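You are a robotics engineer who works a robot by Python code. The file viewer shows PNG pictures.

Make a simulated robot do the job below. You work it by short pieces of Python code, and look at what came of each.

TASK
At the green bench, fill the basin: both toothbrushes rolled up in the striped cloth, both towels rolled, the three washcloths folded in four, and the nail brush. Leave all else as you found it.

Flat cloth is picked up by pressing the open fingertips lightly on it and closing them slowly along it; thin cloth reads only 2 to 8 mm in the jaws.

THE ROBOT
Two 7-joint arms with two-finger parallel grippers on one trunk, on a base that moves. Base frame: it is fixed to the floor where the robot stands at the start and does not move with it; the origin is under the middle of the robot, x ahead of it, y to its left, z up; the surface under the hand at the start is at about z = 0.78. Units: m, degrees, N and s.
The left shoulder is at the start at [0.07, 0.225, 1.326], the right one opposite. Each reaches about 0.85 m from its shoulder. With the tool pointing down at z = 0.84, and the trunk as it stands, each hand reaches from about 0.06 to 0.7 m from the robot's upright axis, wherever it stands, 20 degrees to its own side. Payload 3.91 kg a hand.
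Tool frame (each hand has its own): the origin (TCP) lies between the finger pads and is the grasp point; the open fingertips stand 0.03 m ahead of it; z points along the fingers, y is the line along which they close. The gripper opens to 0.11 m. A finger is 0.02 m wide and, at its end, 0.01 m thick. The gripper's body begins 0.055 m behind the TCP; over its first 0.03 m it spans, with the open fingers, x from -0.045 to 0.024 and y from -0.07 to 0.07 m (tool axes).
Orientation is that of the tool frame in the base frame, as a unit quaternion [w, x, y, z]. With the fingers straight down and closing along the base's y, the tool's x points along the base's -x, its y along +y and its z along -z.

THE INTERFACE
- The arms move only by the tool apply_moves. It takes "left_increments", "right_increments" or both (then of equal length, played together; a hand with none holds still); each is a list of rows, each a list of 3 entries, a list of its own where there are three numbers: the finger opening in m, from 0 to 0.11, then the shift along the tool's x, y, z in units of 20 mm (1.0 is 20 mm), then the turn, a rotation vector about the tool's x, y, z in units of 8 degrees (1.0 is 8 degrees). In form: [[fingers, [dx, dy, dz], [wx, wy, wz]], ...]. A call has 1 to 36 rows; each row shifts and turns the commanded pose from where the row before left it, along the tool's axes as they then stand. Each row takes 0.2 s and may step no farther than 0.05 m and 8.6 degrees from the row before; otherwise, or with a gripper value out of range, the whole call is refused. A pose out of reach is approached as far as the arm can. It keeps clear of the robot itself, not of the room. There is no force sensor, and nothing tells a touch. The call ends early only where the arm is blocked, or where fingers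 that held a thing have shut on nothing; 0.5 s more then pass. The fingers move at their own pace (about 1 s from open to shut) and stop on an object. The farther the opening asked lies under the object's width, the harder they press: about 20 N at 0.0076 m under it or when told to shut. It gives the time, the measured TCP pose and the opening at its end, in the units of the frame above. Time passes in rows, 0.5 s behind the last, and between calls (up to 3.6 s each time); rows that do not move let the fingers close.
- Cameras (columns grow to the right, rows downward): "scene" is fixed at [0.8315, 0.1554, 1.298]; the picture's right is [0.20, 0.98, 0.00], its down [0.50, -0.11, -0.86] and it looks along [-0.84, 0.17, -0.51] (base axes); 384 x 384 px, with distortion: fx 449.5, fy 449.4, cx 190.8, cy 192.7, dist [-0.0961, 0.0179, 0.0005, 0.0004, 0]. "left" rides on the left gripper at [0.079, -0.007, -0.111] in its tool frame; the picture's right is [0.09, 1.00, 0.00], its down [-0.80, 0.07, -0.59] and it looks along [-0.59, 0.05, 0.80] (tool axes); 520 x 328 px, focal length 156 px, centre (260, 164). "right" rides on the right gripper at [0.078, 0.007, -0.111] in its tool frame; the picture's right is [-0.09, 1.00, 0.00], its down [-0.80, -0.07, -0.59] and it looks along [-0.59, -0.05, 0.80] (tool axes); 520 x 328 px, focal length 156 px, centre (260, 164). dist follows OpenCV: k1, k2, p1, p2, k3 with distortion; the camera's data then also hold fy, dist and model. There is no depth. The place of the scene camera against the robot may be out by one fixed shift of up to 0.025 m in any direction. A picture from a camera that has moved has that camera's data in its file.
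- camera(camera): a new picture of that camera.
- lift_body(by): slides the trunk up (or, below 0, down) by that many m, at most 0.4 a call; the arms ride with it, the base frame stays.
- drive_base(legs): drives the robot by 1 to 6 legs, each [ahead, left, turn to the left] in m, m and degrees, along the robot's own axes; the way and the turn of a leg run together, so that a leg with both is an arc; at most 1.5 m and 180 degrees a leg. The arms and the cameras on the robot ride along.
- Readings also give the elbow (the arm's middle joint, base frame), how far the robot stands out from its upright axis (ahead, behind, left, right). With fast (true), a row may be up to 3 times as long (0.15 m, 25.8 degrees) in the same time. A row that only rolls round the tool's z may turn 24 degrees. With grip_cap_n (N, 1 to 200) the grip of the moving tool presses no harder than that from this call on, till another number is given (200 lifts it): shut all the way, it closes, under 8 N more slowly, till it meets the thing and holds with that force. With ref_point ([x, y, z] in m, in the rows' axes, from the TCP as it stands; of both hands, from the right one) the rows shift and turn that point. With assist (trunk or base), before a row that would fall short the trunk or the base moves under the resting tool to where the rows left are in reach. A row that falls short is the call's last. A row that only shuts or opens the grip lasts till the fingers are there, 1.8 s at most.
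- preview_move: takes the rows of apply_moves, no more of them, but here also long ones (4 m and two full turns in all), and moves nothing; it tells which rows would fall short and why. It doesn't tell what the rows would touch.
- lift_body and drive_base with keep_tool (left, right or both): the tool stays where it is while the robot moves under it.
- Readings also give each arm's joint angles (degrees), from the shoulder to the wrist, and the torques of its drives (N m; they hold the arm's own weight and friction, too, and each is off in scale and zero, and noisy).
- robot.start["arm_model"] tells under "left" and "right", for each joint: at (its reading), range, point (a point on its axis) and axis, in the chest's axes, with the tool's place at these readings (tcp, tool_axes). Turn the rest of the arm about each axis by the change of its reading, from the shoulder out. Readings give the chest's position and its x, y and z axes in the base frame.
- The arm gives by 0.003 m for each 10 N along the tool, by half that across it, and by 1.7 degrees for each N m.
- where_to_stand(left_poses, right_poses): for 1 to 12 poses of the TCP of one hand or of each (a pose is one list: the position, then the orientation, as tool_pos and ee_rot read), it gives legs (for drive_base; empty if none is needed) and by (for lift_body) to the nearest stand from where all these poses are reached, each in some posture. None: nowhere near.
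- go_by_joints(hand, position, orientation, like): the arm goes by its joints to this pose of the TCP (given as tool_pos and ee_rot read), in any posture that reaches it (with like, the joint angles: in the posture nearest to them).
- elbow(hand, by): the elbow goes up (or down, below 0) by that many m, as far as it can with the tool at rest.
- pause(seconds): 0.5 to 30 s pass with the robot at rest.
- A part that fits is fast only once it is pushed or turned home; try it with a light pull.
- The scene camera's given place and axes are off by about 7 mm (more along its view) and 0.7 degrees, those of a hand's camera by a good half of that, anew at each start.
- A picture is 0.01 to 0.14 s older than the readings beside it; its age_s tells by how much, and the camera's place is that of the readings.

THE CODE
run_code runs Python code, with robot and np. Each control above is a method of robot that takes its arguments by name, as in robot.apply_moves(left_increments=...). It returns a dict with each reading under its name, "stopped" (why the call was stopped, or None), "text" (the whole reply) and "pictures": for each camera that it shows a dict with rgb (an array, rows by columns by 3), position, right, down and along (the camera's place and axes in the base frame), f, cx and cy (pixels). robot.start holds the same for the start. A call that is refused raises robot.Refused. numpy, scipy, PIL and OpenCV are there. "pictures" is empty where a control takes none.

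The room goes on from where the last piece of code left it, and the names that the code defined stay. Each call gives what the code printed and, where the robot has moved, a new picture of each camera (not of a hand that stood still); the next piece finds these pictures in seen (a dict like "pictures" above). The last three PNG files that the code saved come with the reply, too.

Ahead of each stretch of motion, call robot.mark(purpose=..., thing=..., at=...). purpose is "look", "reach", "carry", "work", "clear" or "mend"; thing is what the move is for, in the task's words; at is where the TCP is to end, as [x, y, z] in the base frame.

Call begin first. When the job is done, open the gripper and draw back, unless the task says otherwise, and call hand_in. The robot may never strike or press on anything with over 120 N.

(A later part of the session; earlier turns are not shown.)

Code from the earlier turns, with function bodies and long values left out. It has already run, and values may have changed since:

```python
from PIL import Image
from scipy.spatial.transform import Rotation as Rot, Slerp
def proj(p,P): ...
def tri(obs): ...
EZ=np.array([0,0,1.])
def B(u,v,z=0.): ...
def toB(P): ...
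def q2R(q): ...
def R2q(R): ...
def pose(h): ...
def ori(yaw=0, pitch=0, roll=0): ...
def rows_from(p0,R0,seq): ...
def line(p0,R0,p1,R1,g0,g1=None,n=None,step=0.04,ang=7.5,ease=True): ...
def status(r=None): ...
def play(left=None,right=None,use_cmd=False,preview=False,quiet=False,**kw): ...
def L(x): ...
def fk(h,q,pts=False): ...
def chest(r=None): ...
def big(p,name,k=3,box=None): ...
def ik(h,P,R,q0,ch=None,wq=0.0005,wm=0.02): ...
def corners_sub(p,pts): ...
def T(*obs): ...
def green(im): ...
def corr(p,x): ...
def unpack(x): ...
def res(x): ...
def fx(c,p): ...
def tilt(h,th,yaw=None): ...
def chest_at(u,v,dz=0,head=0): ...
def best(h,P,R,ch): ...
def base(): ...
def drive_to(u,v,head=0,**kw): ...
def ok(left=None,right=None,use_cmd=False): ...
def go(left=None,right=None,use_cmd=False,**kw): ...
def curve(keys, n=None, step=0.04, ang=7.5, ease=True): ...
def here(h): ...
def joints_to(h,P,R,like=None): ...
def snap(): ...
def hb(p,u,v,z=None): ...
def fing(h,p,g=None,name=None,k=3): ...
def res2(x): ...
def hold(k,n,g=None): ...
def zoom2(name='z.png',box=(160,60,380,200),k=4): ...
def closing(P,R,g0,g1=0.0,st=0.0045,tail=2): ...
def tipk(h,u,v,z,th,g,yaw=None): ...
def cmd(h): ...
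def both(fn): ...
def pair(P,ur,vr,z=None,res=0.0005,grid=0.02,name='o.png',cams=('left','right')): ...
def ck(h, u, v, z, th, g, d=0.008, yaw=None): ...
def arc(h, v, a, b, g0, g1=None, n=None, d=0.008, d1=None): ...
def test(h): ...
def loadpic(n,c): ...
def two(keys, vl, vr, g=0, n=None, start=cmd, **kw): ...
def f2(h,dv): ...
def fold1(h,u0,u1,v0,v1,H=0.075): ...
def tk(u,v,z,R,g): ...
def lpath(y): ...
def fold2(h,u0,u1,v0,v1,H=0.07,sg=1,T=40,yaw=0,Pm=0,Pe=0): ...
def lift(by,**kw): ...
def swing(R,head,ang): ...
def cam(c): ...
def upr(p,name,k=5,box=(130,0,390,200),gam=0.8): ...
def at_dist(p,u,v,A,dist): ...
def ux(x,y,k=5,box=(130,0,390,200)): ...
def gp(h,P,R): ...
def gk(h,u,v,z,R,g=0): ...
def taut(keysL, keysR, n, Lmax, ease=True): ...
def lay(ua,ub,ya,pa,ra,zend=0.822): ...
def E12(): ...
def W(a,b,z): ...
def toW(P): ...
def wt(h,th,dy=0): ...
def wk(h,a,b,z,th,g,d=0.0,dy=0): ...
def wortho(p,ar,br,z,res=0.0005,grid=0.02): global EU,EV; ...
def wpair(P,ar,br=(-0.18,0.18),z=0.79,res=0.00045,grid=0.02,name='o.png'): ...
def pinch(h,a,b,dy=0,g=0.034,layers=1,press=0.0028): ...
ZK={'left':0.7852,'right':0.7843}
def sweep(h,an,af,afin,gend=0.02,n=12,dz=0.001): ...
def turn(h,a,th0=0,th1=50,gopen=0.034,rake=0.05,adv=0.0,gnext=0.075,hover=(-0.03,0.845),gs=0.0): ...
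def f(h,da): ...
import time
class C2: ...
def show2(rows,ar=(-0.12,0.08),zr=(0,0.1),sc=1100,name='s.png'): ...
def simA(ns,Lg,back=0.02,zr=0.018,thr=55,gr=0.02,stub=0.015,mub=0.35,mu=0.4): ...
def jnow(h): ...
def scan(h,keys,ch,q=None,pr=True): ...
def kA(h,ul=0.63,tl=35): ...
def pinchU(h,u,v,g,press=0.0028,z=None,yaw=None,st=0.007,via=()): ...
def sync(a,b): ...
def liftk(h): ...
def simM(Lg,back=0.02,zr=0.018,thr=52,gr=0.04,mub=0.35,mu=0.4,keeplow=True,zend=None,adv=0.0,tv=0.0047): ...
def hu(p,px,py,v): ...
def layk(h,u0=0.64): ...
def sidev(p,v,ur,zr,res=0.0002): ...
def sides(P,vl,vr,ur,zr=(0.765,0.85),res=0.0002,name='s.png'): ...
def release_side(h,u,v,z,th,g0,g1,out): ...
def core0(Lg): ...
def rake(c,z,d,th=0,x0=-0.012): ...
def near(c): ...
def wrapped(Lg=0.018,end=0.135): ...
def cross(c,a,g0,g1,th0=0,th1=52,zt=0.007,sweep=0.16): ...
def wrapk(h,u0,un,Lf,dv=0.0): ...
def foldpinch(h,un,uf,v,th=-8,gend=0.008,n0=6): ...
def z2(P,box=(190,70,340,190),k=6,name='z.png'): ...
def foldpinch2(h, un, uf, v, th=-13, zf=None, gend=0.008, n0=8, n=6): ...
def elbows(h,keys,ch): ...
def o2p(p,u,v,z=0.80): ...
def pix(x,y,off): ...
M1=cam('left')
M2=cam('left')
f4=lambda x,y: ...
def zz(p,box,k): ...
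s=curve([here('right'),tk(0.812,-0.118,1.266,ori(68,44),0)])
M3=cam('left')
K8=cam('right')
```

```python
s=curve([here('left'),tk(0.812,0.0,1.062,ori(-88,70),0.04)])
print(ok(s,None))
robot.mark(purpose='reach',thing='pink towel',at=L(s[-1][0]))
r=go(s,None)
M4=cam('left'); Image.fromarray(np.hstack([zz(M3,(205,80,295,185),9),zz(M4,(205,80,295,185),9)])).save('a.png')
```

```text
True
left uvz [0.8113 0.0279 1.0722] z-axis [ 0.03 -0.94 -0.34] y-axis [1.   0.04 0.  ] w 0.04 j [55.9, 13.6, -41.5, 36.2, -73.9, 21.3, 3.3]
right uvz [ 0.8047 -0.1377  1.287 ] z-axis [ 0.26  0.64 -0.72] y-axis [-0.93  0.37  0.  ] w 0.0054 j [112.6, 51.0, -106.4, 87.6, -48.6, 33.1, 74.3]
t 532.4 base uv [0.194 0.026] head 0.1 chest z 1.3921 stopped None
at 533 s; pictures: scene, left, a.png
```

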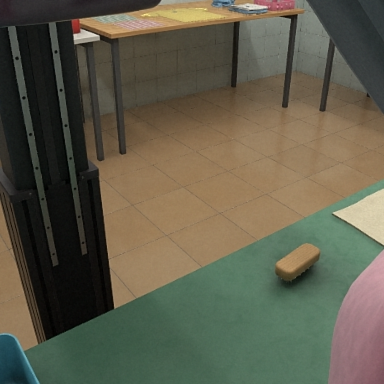

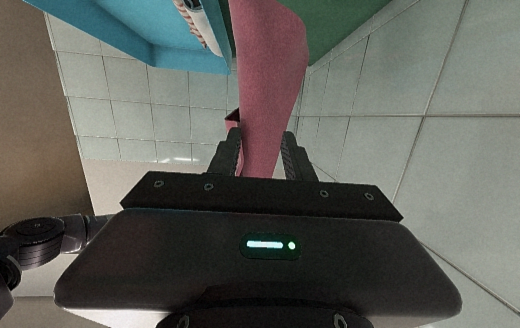

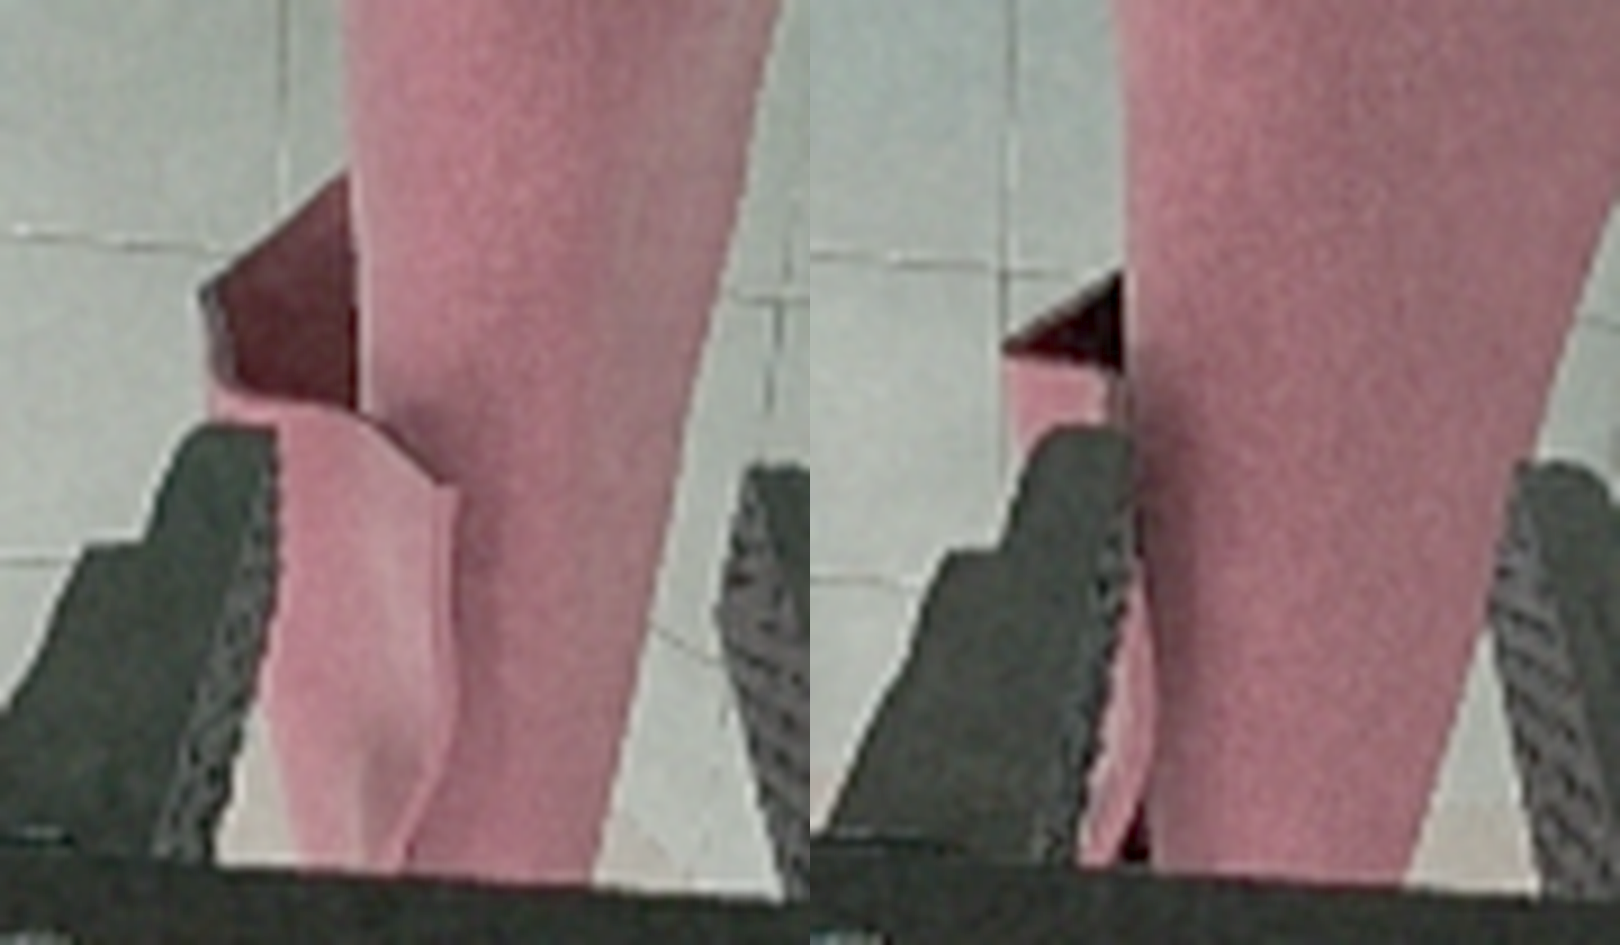

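```python
f9=lambda x,y:(205+(x%810)/9-0.5,80+y/9-0.5)
def rayd(p,x,y): d=p['along']+(x-p['cx'])/p['f']*p['right']+(y-p['cy'])/p['f']*p['down']; return d/np.linalg.norm(d)
for pt in ((450,487),(455,680),(415,845)):
    d=rayd(M3,*f9(*pt))
    for t in (0.22,0.23,0.24,0.25,0.26,0.27,0.28):
        X=M3['position']+t*d; q=proj(M4,X); print(pt,t,toB(X).round(3),((q-[204.5,79.5])*9+[810,0]).round(0))
T((M3,*f9(320,402)),(M4,*f9(1115,372))); T((M3,*f9(203,293)),(M4,*f9(1005,350)))
T((M3,*f4(703,200)),(M4,307,42));
```

```text
(450, 487) 0.22 [ 0.775 -0.024  1.053] [1018.  414.]
(450, 487) 0.23 [ 0.778 -0.034  1.054] [1049.  422.]
(450, 487) 0.24 [ 0.781 -0.043  1.056] [1077.  429.]
(450, 487) 0.25 [ 0.783 -0.053  1.057] [1102.  436.]
(450, 487) 0.26 [ 0.786 -0.063  1.058] [1125.  441.]
(450, 487) 0.27 [ 0.789 -0.072  1.06 ] [1146.  447.]
(450, 487) 0.28 [ 0.792 -0.082  1.061] [1165.  452.]
(455, 680) 0.22 [ 0.776 -0.018  1.082] [1016.  652.]
(455, 680) 0.23 [ 0.779 -0.027  1.085] [1046.  658.]
(455, 680) 0.24 [ 0.782 -0.037  1.087] [1074.  663.]
(455, 680) 0.25 [ 0.785 -0.046  1.09 ] [1099.  667.]
(455, 680) 0.26 [ 0.787 -0.055  1.093] [1121.  671.]
(455, 680) 0.27 [ 0.79  -0.064  1.095] [1142.  675.]
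(455, 680) 0.28 [ 0.793 -0.073  1.098] [1161.  679.]
(415, 845) 0.22 [ 0.769 -0.011  1.107] [952. 851.]
(415, 845) 0.23 [ 0.772 -0.02   1.111] [984. 855.]
(415, 845) 0.24 [ 0.775 -0.029  1.115] [1012.  858.]
(415, 845) 0.25 [ 0.777 -0.038  1.118] [1037.  861.]
(415, 845) 0.26 [ 0.78  -0.047  1.122] [1060.  864.]
(415, 845) 0.27 [ 0.782 -0.056  1.126] [1081.  867.]
(415, 845) 0.28 [ 0.785 -0.065  1.13 ] [1100.  869.]
[ 0.7783 -0.1484  1.0509] [array([ 0. , -0.2]), array([-0. ,  0.3])]
[ 0.7531 -0.1649  1.0388] [array([0. , 4.6]), array([-0. , -4.9])]
[ 0.9024 -0.1879  0.8901] [array([-1.3,  2.9]), array([ 1.4, -3.6])]
at 533 s; pictures: none, as the robot has not moved
```

```python
T((M3,*f9(362,380)),(M4,*f9(1122,350))); T((M3,*f9(690,400)),(M4,*f9(1555,370)))
for p,pts in ((M3,((362,400),(683,430))),(M4,((1124,380),(1545,400)))):
    for pt in pts:
        d=rayd(p,*f9(*pt)); a=toB(p['position']); b=toB(p['position']+d)-a
        print([ (a+b*(v-a[1])/b[1]).round(3).tolist() for v in (-0.09,-0.12,-0.16,-0.2)])
K8=cam('right'); big(K8,'b.png',6,(190,0,370,180))
```

```text
[ 0.7817 -0.1205  1.0448] [array([-0.1,  0.4]), array([ 0.1, -0.4])]
[ 0.8696 -0.1408  1.0441] [array([ 0.2, -0.5]), array([-0.2,  0.6])]
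[[0.775, -0.09, 1.046], [0.782, -0.12, 1.048], [0.791, -0.16, 1.051], [0.8, -0.2, 1.054]]
[[0.844, -0.09, 1.048], [0.859, -0.12, 1.051], [0.878, -0.16, 1.054], [0.897, -0.2, 1.057]]
[[0.784, -0.09, 1.05], [0.782, -0.12, 1.051], [0.78, -0.16, 1.052], [0.777, -0.2, 1.054]]
[[0.857, -0.09, 1.048], [0.864, -0.12, 1.049], [0.873, -0.16, 1.05], [0.882, -0.2, 1.051]]
at 536 s; pictures: b.png
```

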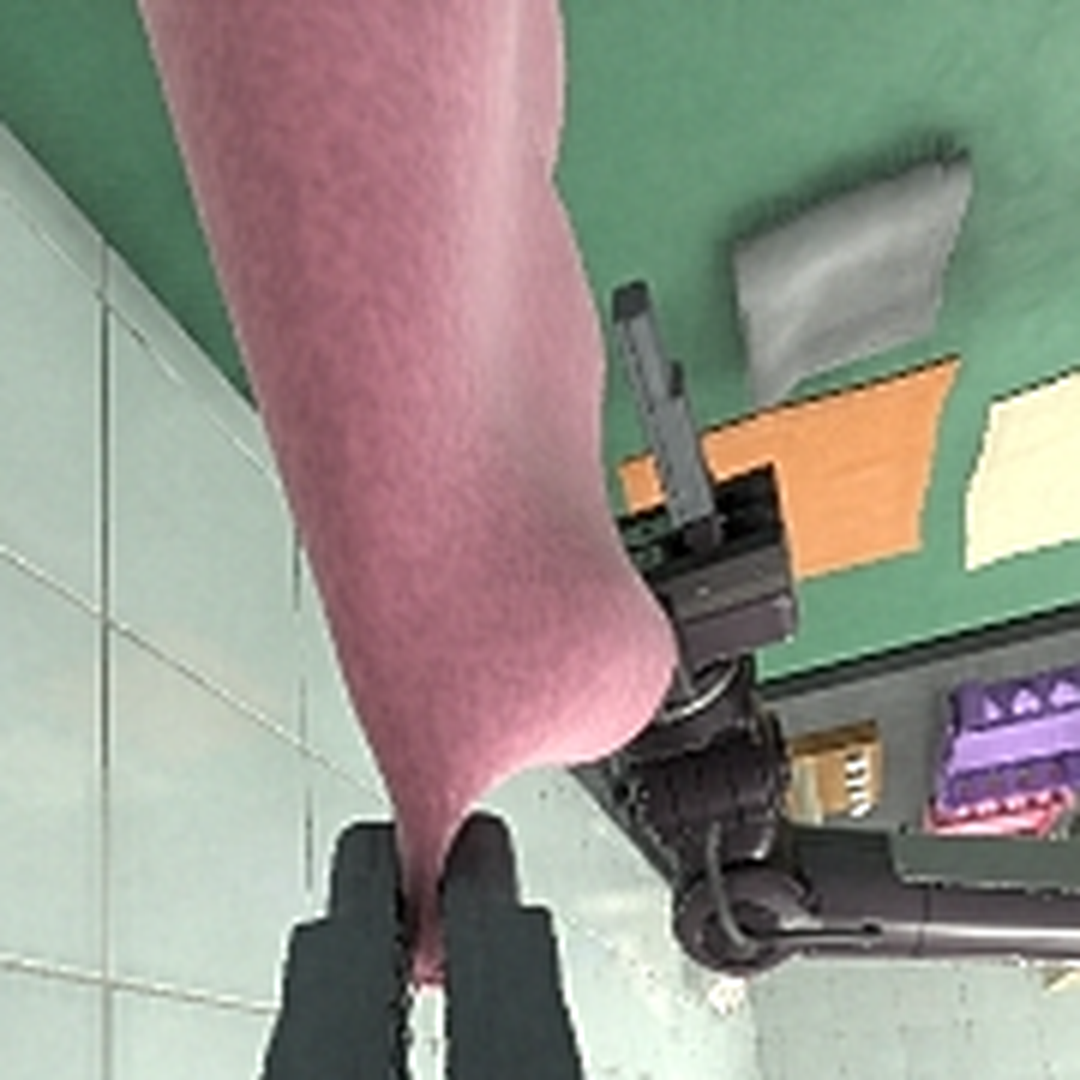

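```python
RL=ori(-88,70)
s=curve([here('left'),tk(0.786,-0.045,1.077,RL,0.028)],n=5)
robot.mark(purpose='reach',thing='pink towel',at=L(tk(0.786,-0.1,1.075,RL,0)[0]))
r=go(s,None,quiet=True)
M5=cam('left'); Image.fromarray(zz(M5,(205,80,315,190),9)).save('a.png')
print(T((M3,*f9(450,487)),(M4,*f9(1130,442))))
print(((proj(M5,B(0.787,-0.064,1.058))-[204.5,79.5])*9).round(0))
```

```text
[ 0.7868 -0.0649  1.0586] [array([-0., -0.]), array([0., 0.])]
[0.74289193 0.26724643 1.05858924]
[526. 352.]
at 538 s; pictures: scene, left, a.png
```

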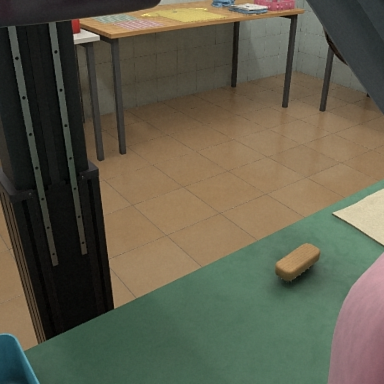

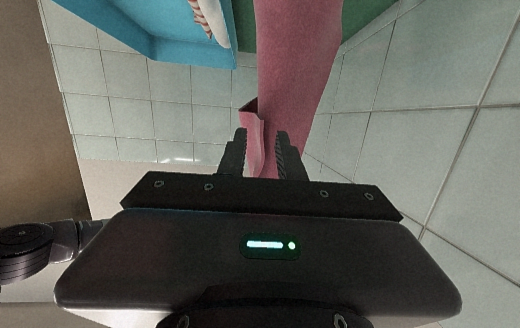

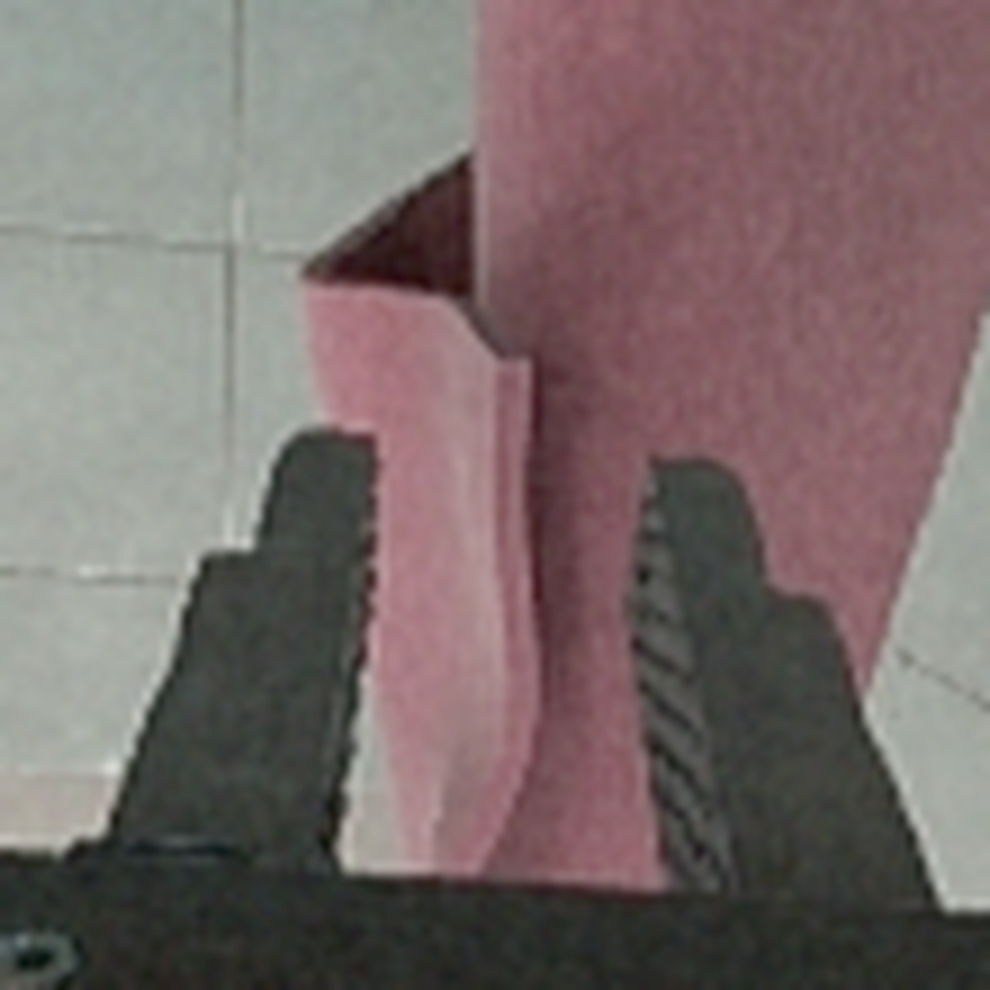

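```python
s=curve([cmd('left'),tk(0.784,-0.103,1.074,RL,0.026)],n=5); s+=closing(*s[-1],st=0.009,tail=2)
r=go(s,None,use_cmd=True)
M5=cam('left'); Image.fromarray(zz(M5,(205,80,315,190),9)).save('a.png')
```

```text
left uvz [ 0.7825 -0.074   1.084 ] z-axis [ 0.03 -0.94 -0.35] y-axis [ 1.    0.04 -0.  ] w 0.0035 j [48.8, 7.4, -38.7, 50.5, -65.8, 9.3, 13.4]
right uvz [ 0.8051 -0.1382  1.2869] z-axis [ 0.26  0.64 -0.72] y-axis [-0.93  0.37  0.  ] w 0.0054 j [112.6, 51.0, -106.4, 87.5, -48.6, 33.2, 74.3]
t 541.1 base uv [0.194 0.026] head 0.1 chest z 1.3921 stopped None
at 542 s; pictures: scene, left, a.png
```

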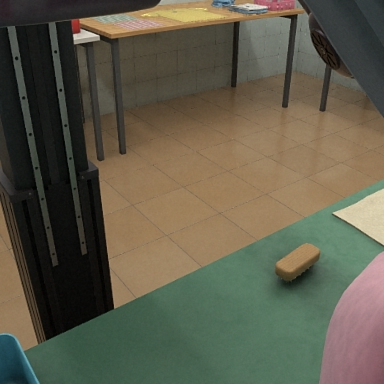

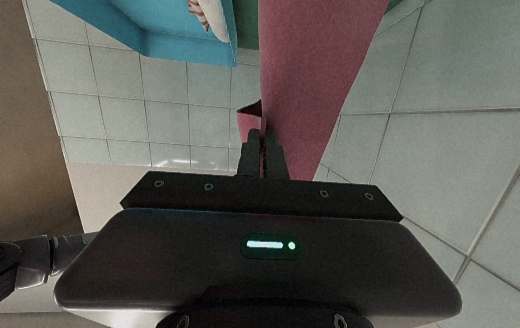

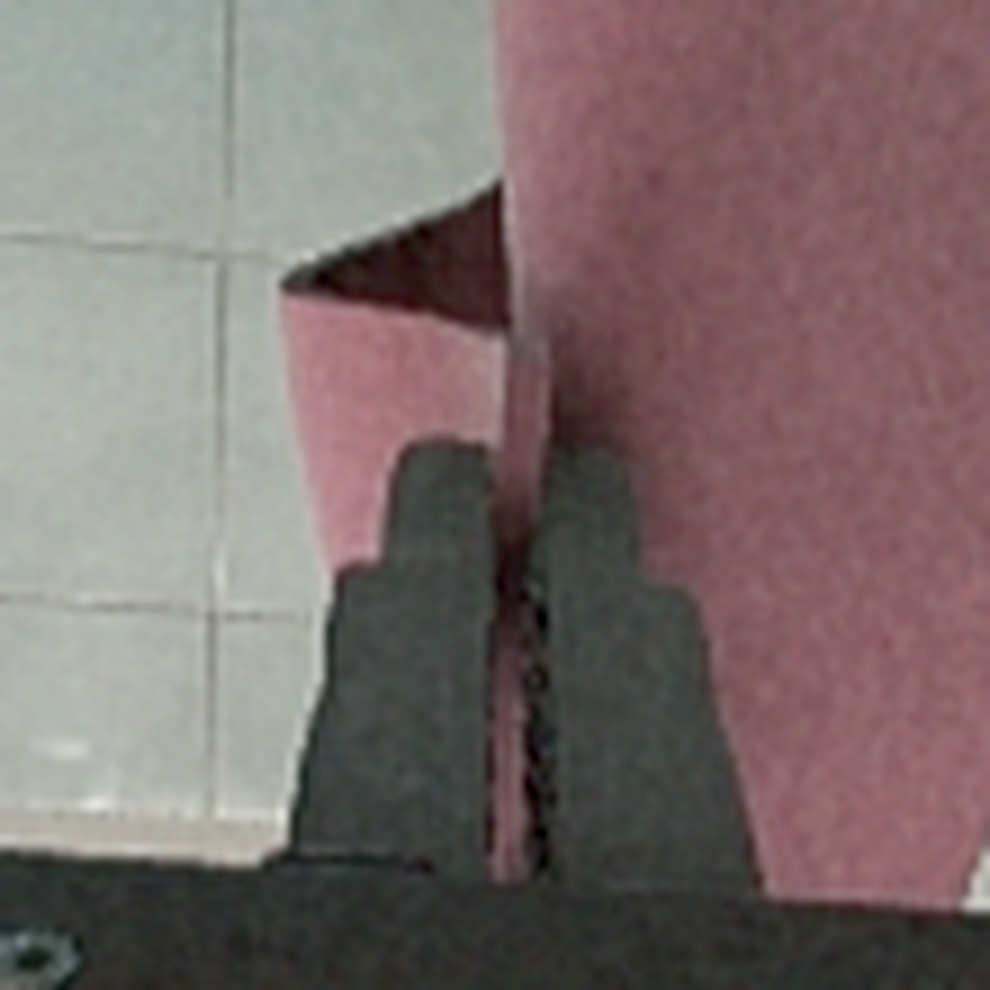

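```python
def spread(yawR,tl,uf=0.68,zf=1.21,n=20,Ls=(0.196,0.205)):
    RLf=tilt('left',tl); RRf=tilt('right',tl,yawR)
    sl=Slerp([0,1],Rot.concatenate([cmd('left')[1],RLf])); sr=Slerp([0,1],Rot.concatenate([cmd('right')[1],RRf]))
    from scipy.interpolate import PchipInterpolator
    tip=lambda h:toB(cmd(h)[0]+cmd(h)[1].apply([0,0,0.03]))
    R_=PchipInterpolator([0,.5,1],[tip('right'),(0.76,-0.10,1.25),(uf,-0.078,zf)]); d0=tip('left')-tip('right'); L0=np.linalg.norm(d0)
    D=PchipInterpolator([0,.5,1],[d0/L0,(-0.2,0.72,-0.66),(0,1,0)]); a=[];b=[]
    for i in range(1,n+1):
        t=i/n; t=0.6*t+0.4*(3*t*t-2*t**3); t=min(t,1); d=D(t); d/=np.linalg.norm(d); Lx=L0+(Ls[1]-L0)*t
        a.append(tk(*(R_(t)+d*Lx),sl(t),0)); b.append(tk(*R_(t),sr(t),0))
    return a,b
for yawR,tl in ((-60,50),(-30,50),(-10,50),(-30,62)):
    a,b=spread(yawR,tl); print(yawR,tl,ok(a,b,True)); scan('left',a[-1:],chest()); scan('right',b[9::10],chest())
```

```text
PREVIEW: right hand would fall short: row 15, 16, 17, 18, 19, 20 (row 15: joint 5, 7 at its end (1 is at the shoulder); short by 0.005 m and 3.0 degrees; another posture of the arm reaches the last pose; with assist the robot looks for a place from which the rows are in reach)
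-60 50 False
   left [0.66 0.13 1.23] [ 132.   26. -122.  137.  -69.  -31.  107.] 0.0 0.0 7.4
   right [ 0.74 -0.11  1.27] [ 68.  63. -57. 122. -54. -19. 132.] 0.0 0.0 21.7
   right [ 0.66 -0.08  1.23] [ 37.  39. -61. 137.  38. -99.  90.] 0.0 0.0 6.6
PREVIEW: right hand would fall short: row 16, 17, 18, 19, 20 (row 16: joint 5, 7 at its end (1 is at the shoulder); short by 0.003 m and 1.0 degrees; another posture of the arm reaches the last pose; with assist the robot looks for a place from which the rows are in reach)
-30 50 False
   left [0.66 0.13 1.23] [ 132.   26. -122.  137.  -69.  -31.  107.] 0.0 0.0 7.4
   right [ 0.74 -0.11  1.27] [ 87.  63. -76. 121. -54. -15. 123.] 0.0 0.0 23.1
   right [ 0.66 -0.08  1.23] [ 45.  43. -44. 136. -84. -65. 172.] 0.0218 11.2 0.0
PREVIEW: right hand would fall short: row 18, 19, 20 (row 18: joint 5, 7 at its end (1 is at the shoulder); short by 0.01 m and 3.0 degrees; another posture of the arm reaches the last pose; with assist the robot looks for a place from which the rows are in reach)
-10 50 False
   left [0.66 0.13 1.23] [ 132.   26. -122.  137.  -69.  -31.  107.] 0.0 0.0 7.4
   right [ 0.74 -0.11  1.27] [ 95.  62. -83. 120. -55. -13. 116.] 0.0 0.0 24.2
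   right [ 0.66 -0.08  1.23] [ 79.  48. -73. 135. -84. -49. 172.] 0.0169 8.7 0.0
PREVIEW: right hand would fall short: row 18, 19, 20 (row 18: joint 5, 7 at its end (1 is at the shoulder); short by 0.01 m and 4.0 degrees; another posture of the arm reaches the last pose; with assist the robot looks for a place from which the rows are in reach)
-30 62 False
   left [0.65 0.13 1.22] [ 23.  36. -34. 141. -52. -88.  10.] 0.0 0.0 3.5
   right [ 0.74 -0.11  1.27] [ 66.  65. -57. 124. -49. -20. 113.] 0.0 0.0 20.1
   right [ 0.65 -0.08  1.22] [ 54.  52. -80. 141.  16. -88.  97.] 0.0 0.0 3.3
at 543 s; pictures: scene
```

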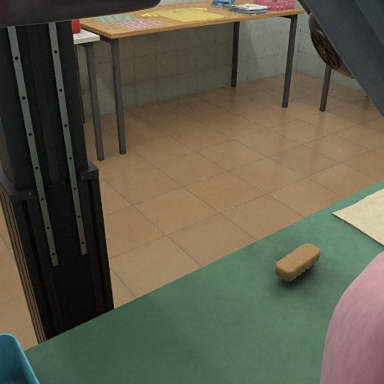

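```python
import io,contextlib
def okq(*a,**k):
    f=io.StringIO()
    with contextlib.redirect_stdout(f): r=ok(*a,**k)
    return r,f.getvalue()[9:130]
for uf in (0.70,0.74):
  for tl in (55,68,78):
    for yawR in (-45,-20,0):
        a,b=spread(yawR,tl,uf,1.2); print(uf,tl,yawR,okq(a,b,True))
```

```text
0.7 55 -45 (False, 'right hand would fall short: row 17, 18, 19, 20 (row 17: joint 5, 7 at its end (1 is at the shoulder); short by 0.008 m a')
0.7 55 -20 (False, 'right hand would fall short: row 18, 19, 20 (row 18: joint 5, 7 at its end (1 is at the shoulder); short by 0.008 m and 3')
0.7 55 0 (False, 'right hand would fall short: row 19, 20 (row 19: joint 5, 7 at its end (1 is at the shoulder); short by 0.006 m and 2.0 d')
0.7 68 -45 (True, '')
0.7 68 -20 (True, '')
0.7 68 0 (True, '')
0.7 78 -45 (True, '')
0.7 78 -20 (True, '')
0.7 78 0 (True, '')
0.74 55 -45 (False, 'right hand would fall short: row 18, 19 (row 18: joint 5, 7 at its end (1 is at the shoulder); short by 0.006 m and 4.0 d')
0.74 55 -20 (False, 'right hand would fall short: row 19, 20 (row 19: joint 5, 7 at its end (1 is at the shoulder); short by 0.004 m and 3.0 d')
0.74 55 0 (True, '')
0.74 68 -45 (True, '')
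0.74 68 -20 (True, '')
0.74 68 0 (True, '')
0.74 78 -45 (True, '')
0.74 78 -20 (True, '')
0.74 78 0 (True, '')
at 543 s; pictures: scene
```

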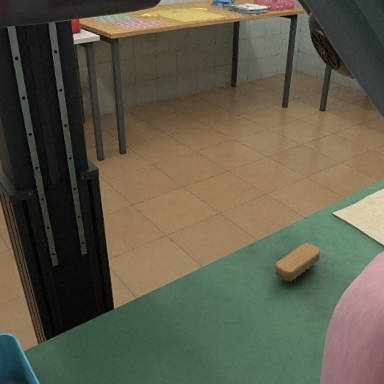

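```python
a,b=spread(-50,68,0.70,1.2)
robot.mark(purpose='work',thing='pink towel',at=L(a[-1][0]))
r=go(a,b,use_cmd=True)
P={c:cam(c) for c in ('left','right')}
```

```text
left uvz [0.6719 0.1288 1.2124] z-axis [ 0.93  0.   -0.38] y-axis [0.38 0.   0.93] w 0.0032 j [76.3, 54.6, -100.1, 138.3, -1.2, -83.4, 7.0]
right uvz [ 0.672  -0.079   1.2104] z-axis [ 0.93  0.   -0.37] y-axis [0.28 0.65 0.71] w 0.0054 j [72.6, 53.4, -92.8, 137.6, -18.3, -83.7, 159.4]
t 547.8 base uv [0.194 0.026] head 0.1 chest z 1.3919 stopped None
at 549 s; pictures: scene, right, left
```

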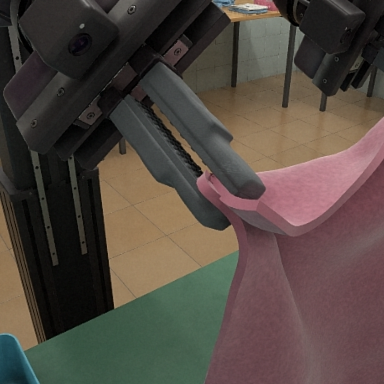

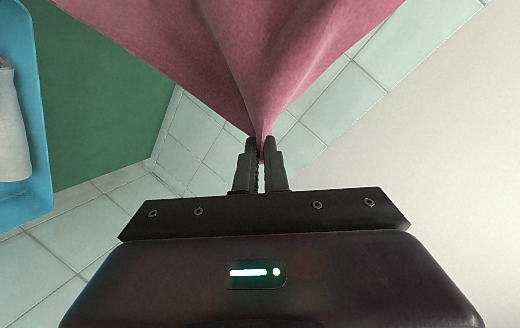

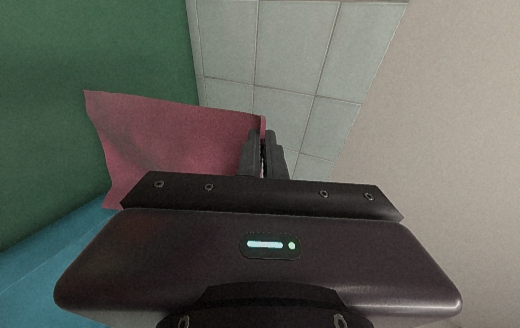

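```python
big(P['left'],'a.png',5,(60,60,300,240))
for x,y in ((84.5,90.5),(103,208)):
    d=rayd(P['left'],x,y); a_=toB(P['left']['position']); b_=toB(P['left']['position']+d)-a_
    print([(a_+b_*(z-a_[2])/b_[2]).round(3).tolist() for z in (0.79,0.81,0.83,0.85)])
```

```text
[[0.751, 0.103, 0.79], [0.743, 0.107, 0.81], [0.735, 0.111, 0.83], [0.727, 0.116, 0.85]]
[[0.661, -0.172, 0.79], [0.657, -0.156, 0.81], [0.653, -0.14, 0.83], [0.649, -0.123, 0.85]]
at 549 s; pictures: a.png
```

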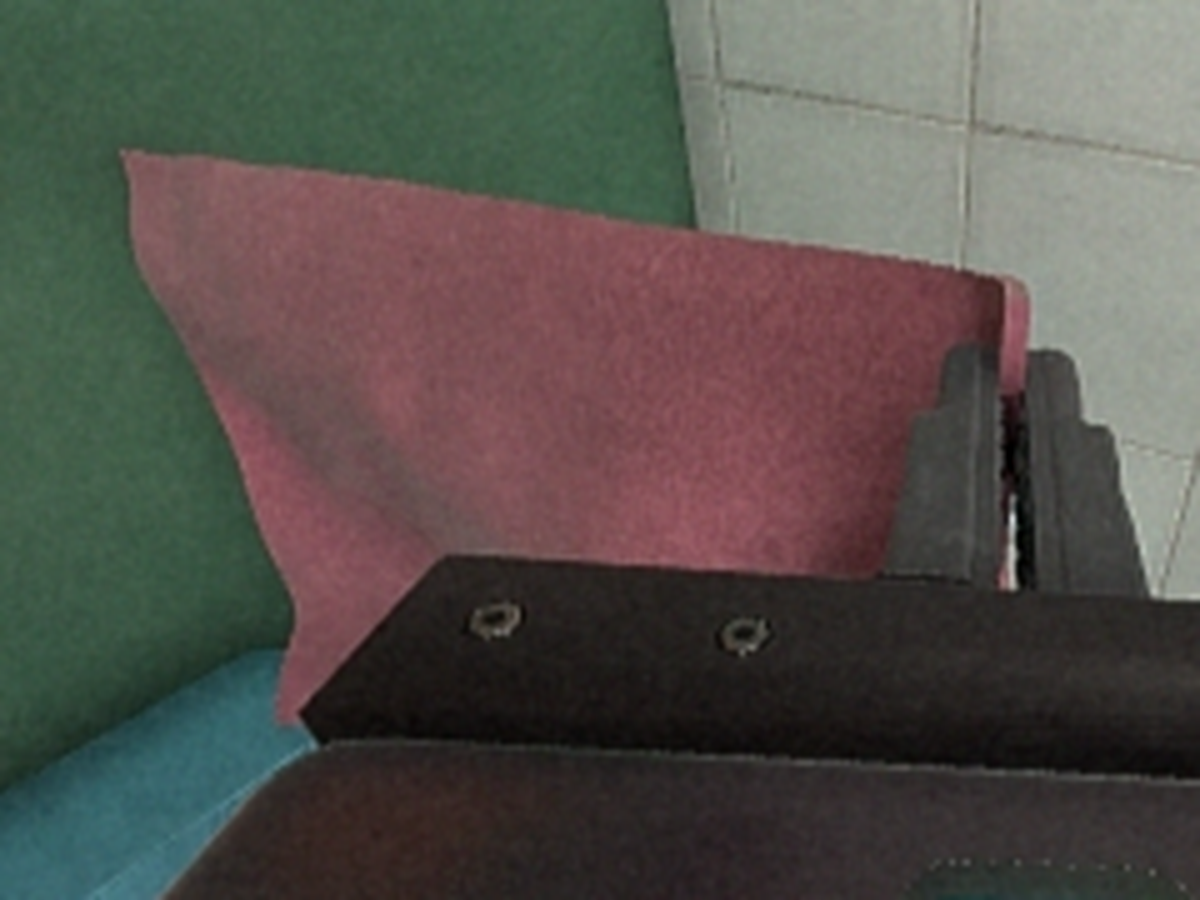

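```python
def RR(tl,y=-50): return tilt('right',tl,y)
a=curve([cmd('left'),tipk('left',0.68,0.158,1.205,66,0)],n=5); b=curve([cmd('right'),tk(0.735,-0.04,1.178,RR(66),0)],n=5)
r=go(a,b,use_cmd=True)
P={c:cam(c) for c in ('left','right')}; big(P['left'],'a.png',5,(60,60,300,240))
```

```text
left uvz [0.6526 0.1585 1.2183] z-axis [ 0.91  0.   -0.41] y-axis [ 0.41 -0.    0.91] w 0.0032 j [68.4, 64.0, -93.2, 144.2, 2.3, -80.4, -1.0]
right uvz [ 0.7081 -0.0407  1.1895] z-axis [ 0.91  0.   -0.4 ] y-axis [0.31 0.65 0.7 ] w 0.0054 j [67.0, 43.6, -88.2, 126.8, -16.0, -82.8, 154.0]
t 551.0 base uv [0.194 0.026] head 0.1 chest z 1.3919 stopped None
at 552 s; pictures: scene, right, left, a.png
```

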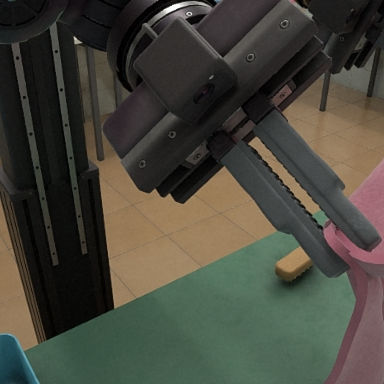

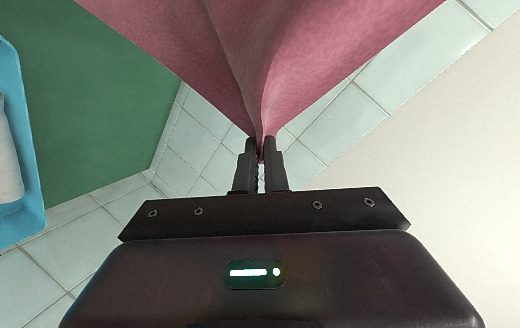

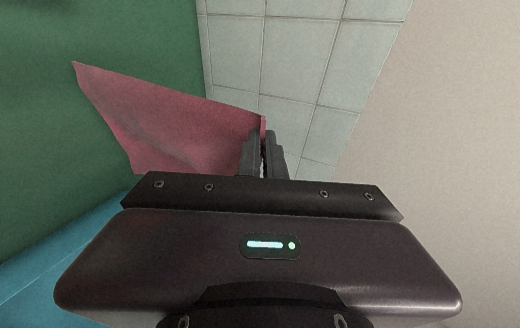

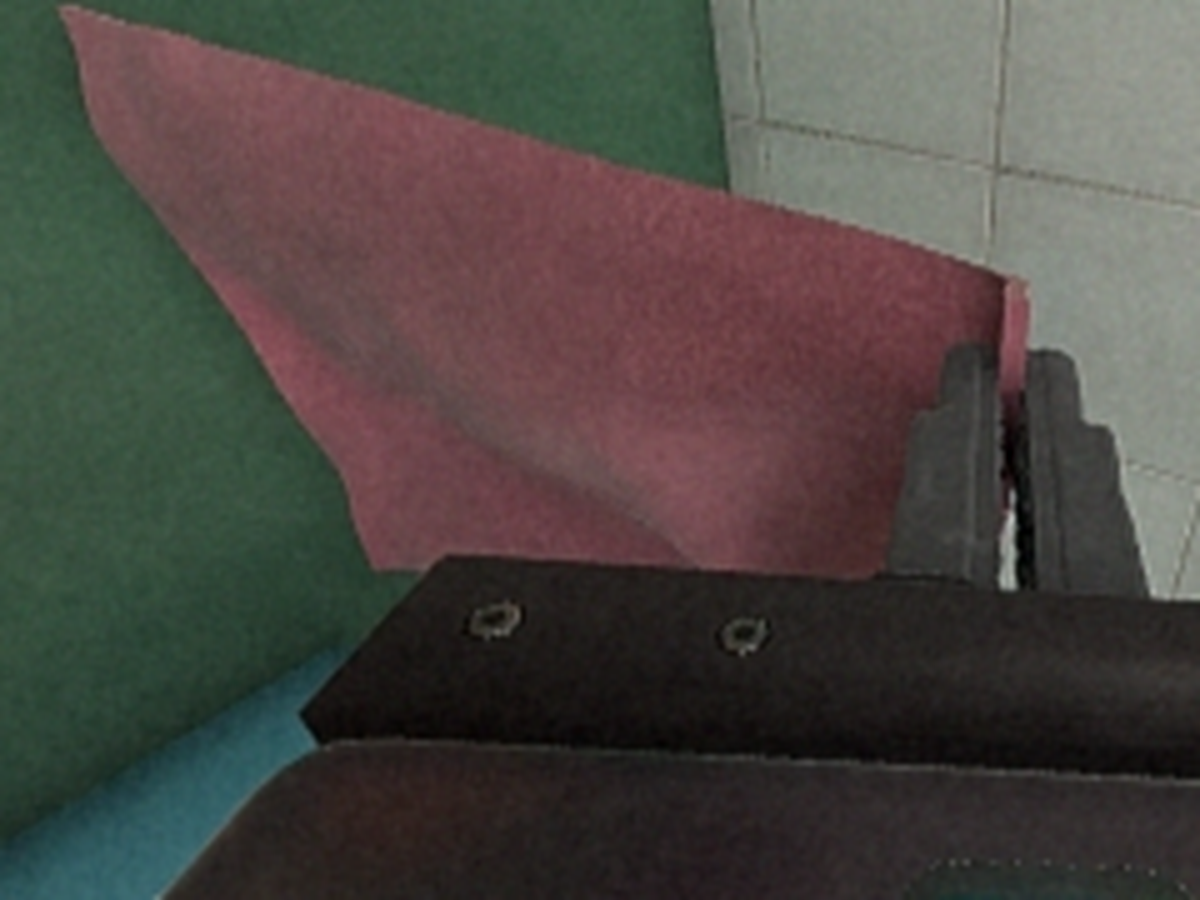

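```python
for x,y in ((72,61),(79,86),(128,154),(134.5,174)):
    d=rayd(P['left'],x,y); a_=toB(P['left']['position']); b_=toB(P['left']['position']+d)-a_
    print([(a_+b_*(z-a_[2])/b_[2]).round(3).tolist() for z in (0.79,0.81,0.83)])
a=curve([cmd('left'),tipk('left',0.70,0.156,1.175,64,0),tipk('left',0.76,0.152,1.115,60,0),tipk('left',0.90,0.148,0.985,52,0),tipk('left',0.975,0.148,0.915,50,0)],n=18)
b=curve([cmd('right'),tk(0.745,-0.043,1.15,RR(64),0),tk(0.79,-0.05,1.10,RR(60),0),tk(0.905,-0.057,0.975,RR(52,-40),0),tk(0.965,-0.057,0.912,RR(50,-35),0)],n=18)
print(okq(a,b,True)); scan('left',a[-1:],chest()); scan('right',b[-1:],chest())
```

```text
[[0.723, 0.183, 0.79], [0.716, 0.185, 0.81], [0.708, 0.187, 0.83]]
[[0.714, 0.141, 0.79], [0.707, 0.145, 0.81], [0.7, 0.149, 0.83]]
[[0.737, -0.034, 0.79], [0.729, -0.023, 0.81], [0.721, -0.012, 0.83]]
[[0.729, -0.101, 0.79], [0.721, -0.087, 0.81], [0.713, -0.073, 0.83]]
(True, '')
   left [0.95 0.15 0.93] [ 53.   9. -70.  34.  -6. -26. -17.] 0.0 0.0 31.5
   right [ 0.94 -0.06  0.93] [ 50.   2. -63.  32.  -1. -29.  99.] 0.0 0.0 25.3
at 552 s; pictures: scene
```

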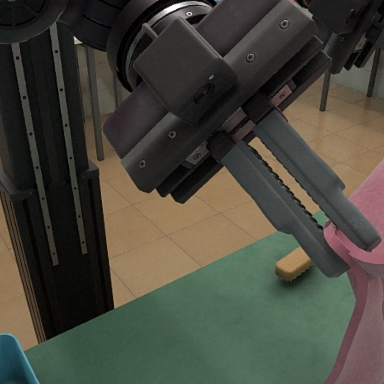

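```python
robot.mark(purpose='work',thing='pink towel',at=L(a[-1][0]-0.088*EZ))
r=go(a,b,use_cmd=True); lift(-0.088)
P={c:cam(c) for c in ('left','right')}
```

```text
left uvz [0.951  0.1486 0.9331] z-axis [ 0.76 -0.   -0.64] y-axis [0.64 0.   0.76] w 0.0032 j [56.4, 11.2, -82.3, 36.9, -8.6, -26.3, -3.7]
right uvz [ 0.9418 -0.0588  0.9304] z-axis [ 0.76 -0.   -0.65] y-axis [0.37 0.82 0.43] w 0.0054 j [59.3, 5.8, -91.6, 34.6, -10.5, -28.3, 131.5]
t 556.9 base uv [0.194 0.026] head 0.1 chest z 1.3918 stopped None
left uvz [0.9512 0.1493 0.8458] z-axis [ 0.77 -0.   -0.64] y-axis [0.64 0.   0.77] w 0.0032 j [56.7, 11.0, -82.7, 36.5, -8.7, -26.1, -3.2]
right uvz [ 0.9415 -0.059   0.8438] z-axis [ 0.76 -0.   -0.64] y-axis [0.37 0.82 0.44] w 0.0054 j [59.8, 6.0, -93.1, 34.9, -10.4, -28.0, 132.8]
t 558.9 base uv [0.194 0.026] head 0.1 chest z 1.3045 stopped None
at 559 s; pictures: scene, right, left
```

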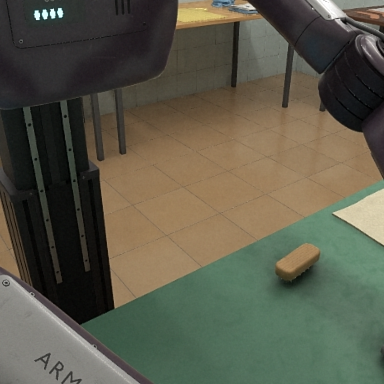

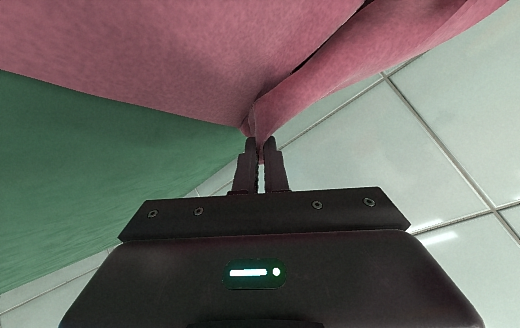

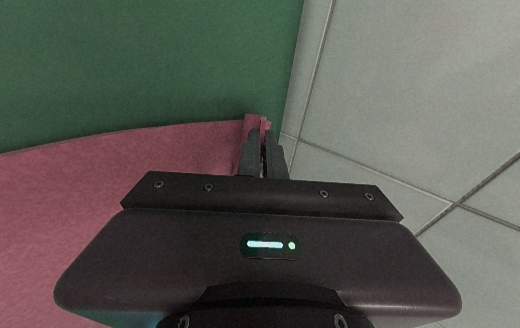

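```python
hl,hr=here('left'),here('right')
a=hold(hl,3,0.04); b=hold(hr,3,0.04)
a+=curve([a[-1],tipk('left',0.935,0.149,0.865,47,0.045),tipk('left',0.80,0.145,0.87,12,0.052)],n=20)
b+=curve([b[-1],tk(0.925,-0.057,0.865,RR(46,-28),0.045),tk(0.86,-0.055,0.885,RR(28,30),0.05),tipk('right',0.80,-0.055,0.87,12,0.052)],n=20)
robot.mark(purpose='clear',thing='pink towel',at=L(a[-1][0]))
r=go(a,b)
P={c:cam(c) for c in ('left','right')}; pair(P,(0.66,1.06),(-0.14,0.22),0.785)
```

```text
left uvz [0.7933 0.1449 0.8995] z-axis [ 0.21  0.01 -0.98] y-axis [ 0.98 -0.    0.21] w 0.0521 j [55.8, 19.4, -56.0, 62.5, -78.2, -44.3, 25.0]
right uvz [ 0.7943 -0.055   0.8972] z-axis [ 0.21 -0.   -0.98] y-axis [-0.98  0.   -0.21] w 0.0513 j [87.5, 12.1, -116.6, 65.7, -57.2, -1.8, 56.5]
t 565.2 base uv [0.194 0.026] head 0.1 chest z 1.3023 stopped None
at 565 s; pictures: scene, right, left, o.png
```

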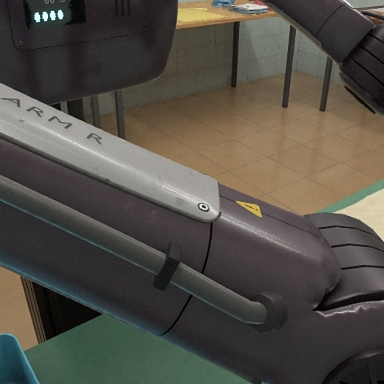

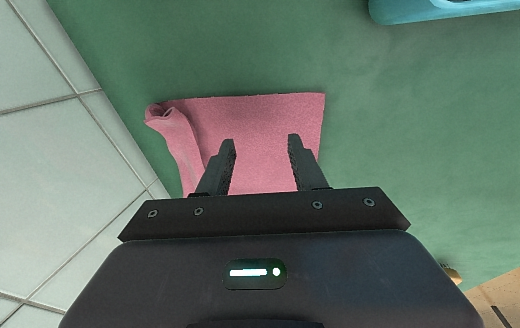

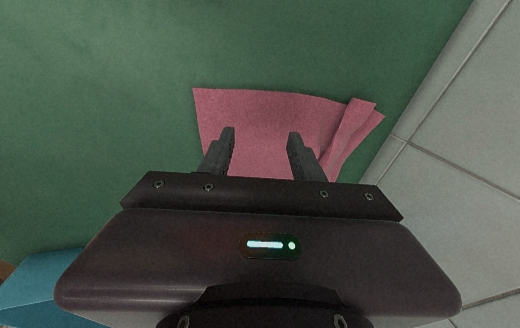

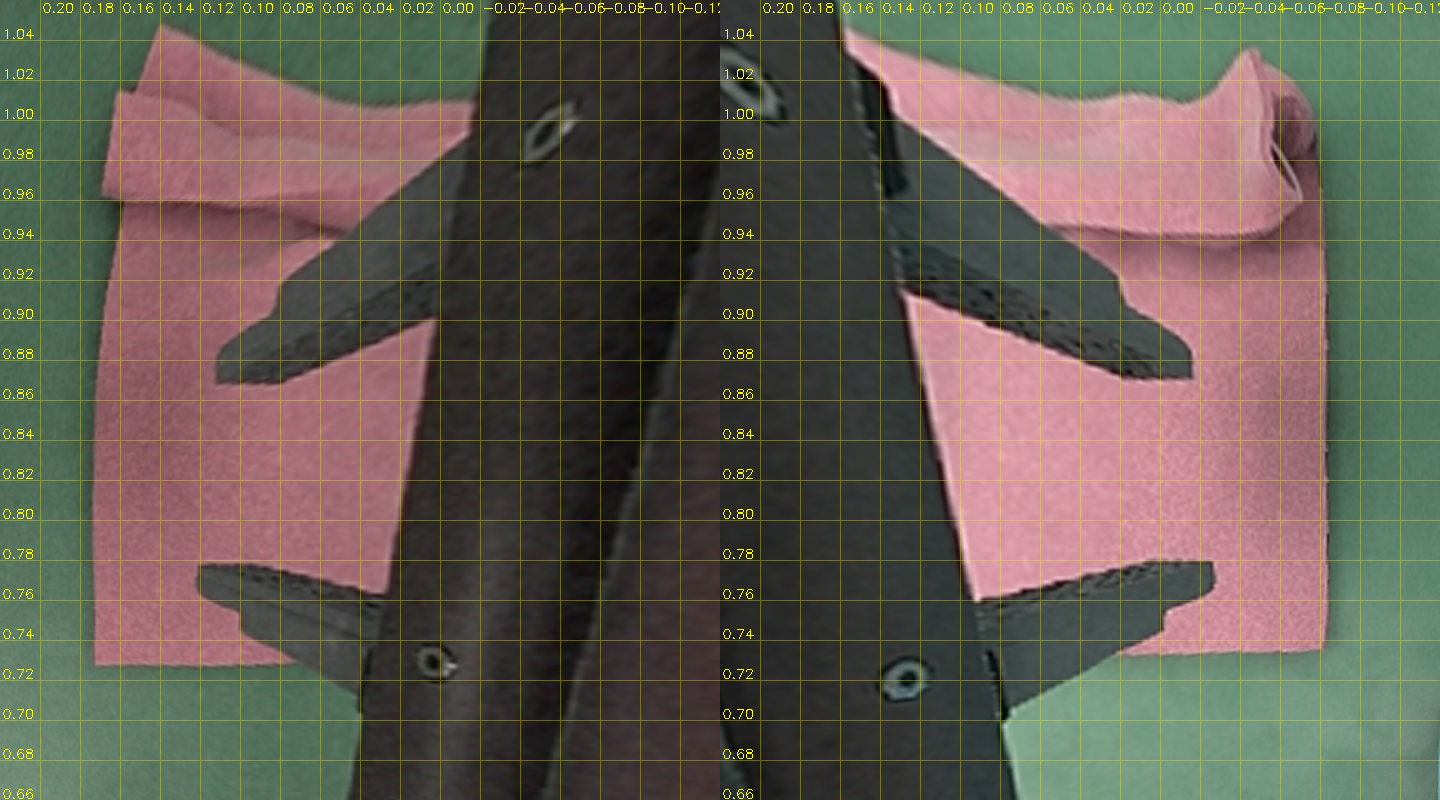

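```python
def simB(ns,Lg,back,zr,gr,stub=0.018,thr=52):
    up=ns*0.02-stub; Lr=0.42-ns*0.02-up; a0=-Lr+0.01; zt=Lr+0.03
    X=[(a0-0.0024*(i<ns),zt-stub+0.02*i) for i in range(ns+1)]+[(a0+0.0024,zt+up-0.02*i) for i in range(1,22-ns)]
    c=C2(X,Lg,mub=0.35,mu=0.4); c.fp=np.array([a0,zt,0,0.0098]); c.grab([i for i in range(22) if zt<c.x[i,1]<zt+0.023])
    g=0.0098
    c.run([(0.2,a0,zt,0,g),(0.3,a0+0.05,zt-0.04,0,g),(0.3,-Lr+0.11,Lr-0.06,10,g)],shots=0)
    c.run([(1.0,0.0,0.05,37,g)],shots=0); c.run([(0.5,-back,zr,thr,g)],shots=0)
    c.pin={}; y=np.array([np.cos(np.radians(thr)),np.sin(np.radians(thr))]); sh=y*(gr-g)/2
    c.run([(0.4,-back+sh[0],zr+sh[1],thr,gr)]); c.fp=None; c.run([(1.0,1,1,0,0.05)])
    return c
rows=[];t0=time.time()
for back,zr,gr in ((0.012,0.018,0.016),(0.024,0.018,0.016),(0.034,0.018,0.016),(0.044,0.018,0.016),(0.024,0.018,0.024),(0.034,0.018,0.024)):
    r=[]
    for Lg in (0.016,0.019,0.022):
        c=simB(2,Lg,back,zr,gr); r+=c.frames[-2:]
    rows.append(r)
show2(rows,ar=(-0.10,0.07),zr=(0,0.06),sc=1500); print(time.time()-t0)
```

```text
43.13542199134827
at 565 s; pictures: s.png
```

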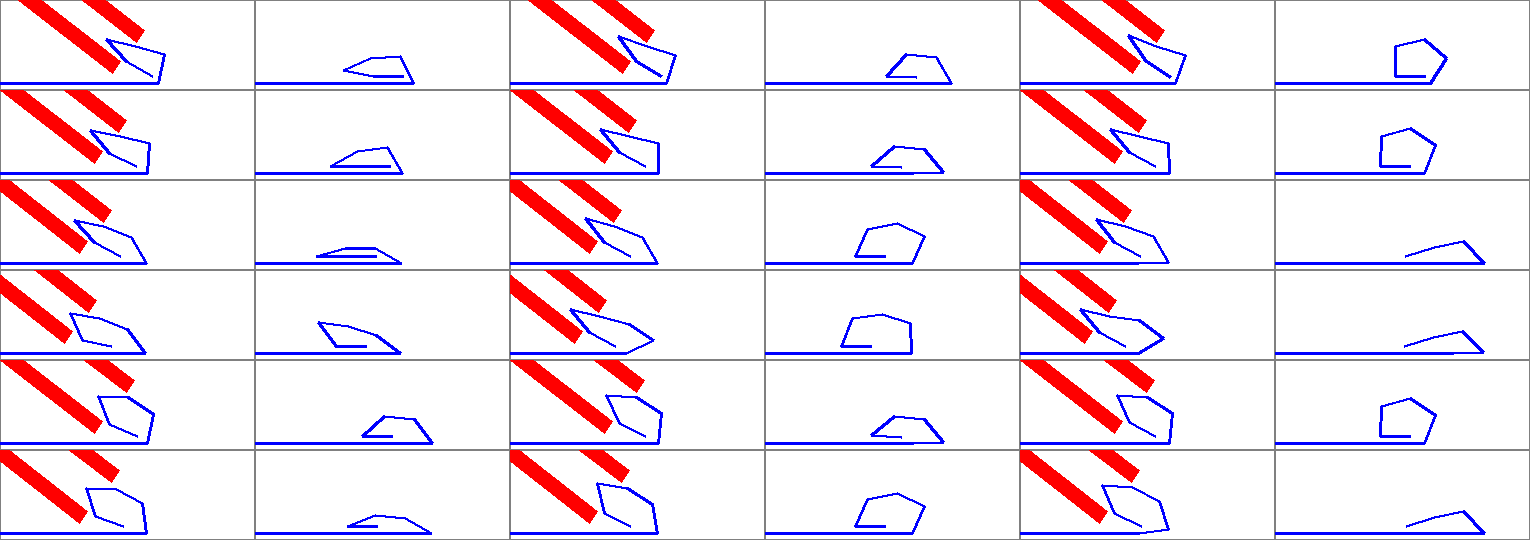

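```python
VH={'left':0.137,'right':-0.045}; UH={'left':0.7278+0.0405,'right':0.734+0.0405}; S={}
for h in VH:
    z=ZK[h]; g=0.051
    s=curve([here(h),tipk(h,UH[h],VH[h],z+0.012,0,g)],n=6); s+=line(*s[-1][:2],*tipk(h,UH[h],VH[h],z-0.0028,0,g)[:2],g,n=3)
    s+=hold(s[-1],1)+closing(*s[-1],st=0.007,tail=2); S[h]=s
VL={'left':0.129,'right':-0.053}
def liftk(h,u0=0.655): return [tipk(h,UH[h]+0.005,VH[h],0.86,8,0),tipk(h,0.76,VH[h]-0.004,1.0,30,0),tipk(h,u0,VL[h],1.155,48,0)]
def layk(h,u0=0.655): v=VL[h]; return [tipk(h,u0+0.045,v,1.13,48,0),tipk(h,u0+0.11,v,1.065,46,0),tipk(h,u0+0.25,v,0.92,45,0),tipk(h,u0+0.328,v,0.832,45,0)]
print(okq(*[S[h][:9:2]+curve([S[h][-1]]+liftk(h)) for h in VH]))
print(okq(*[S[h][:9:2]+curve([S[h][-1]]+liftk(h))+curve(liftk(h)[-1:]+layk(h)) for h in VH]))
for h in VH: scan(h,[S[h][-1]]+liftk(h)[-1:]+layk(h)[-1:],chest())
```

```text
(True, '')
(True, '')
   left [0.77 0.14 0.81] [  71.    9. -105.   43.  -64.    0.   37.] 0.0 0.0 19.9
   left [0.63 0.13 1.18] [ 141.   28. -119.  141.  -70.  -19.  109.] 0.0 0.0 3.0
   left [0.96 0.13 0.85] [ 55.   2. -60.  25. -11. -28. -25.] 0.0 0.0 22.8
   right [ 0.77 -0.04  0.81] [  70.   -3. -107.   30.  -65.    3.   36.] 0.0 0.0 19.0
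   right [ 0.63 -0.05  1.18] [ 142.   18. -117.  137.  -69.  -16.  115.] 0.0 0.0 6.8
   right [ 0.96 -0.05  0.85] [ 55.  -7. -49.  16.  -4. -27. -39.] 0.0002 0.0 13.7
at 565 s; pictures: scene
```

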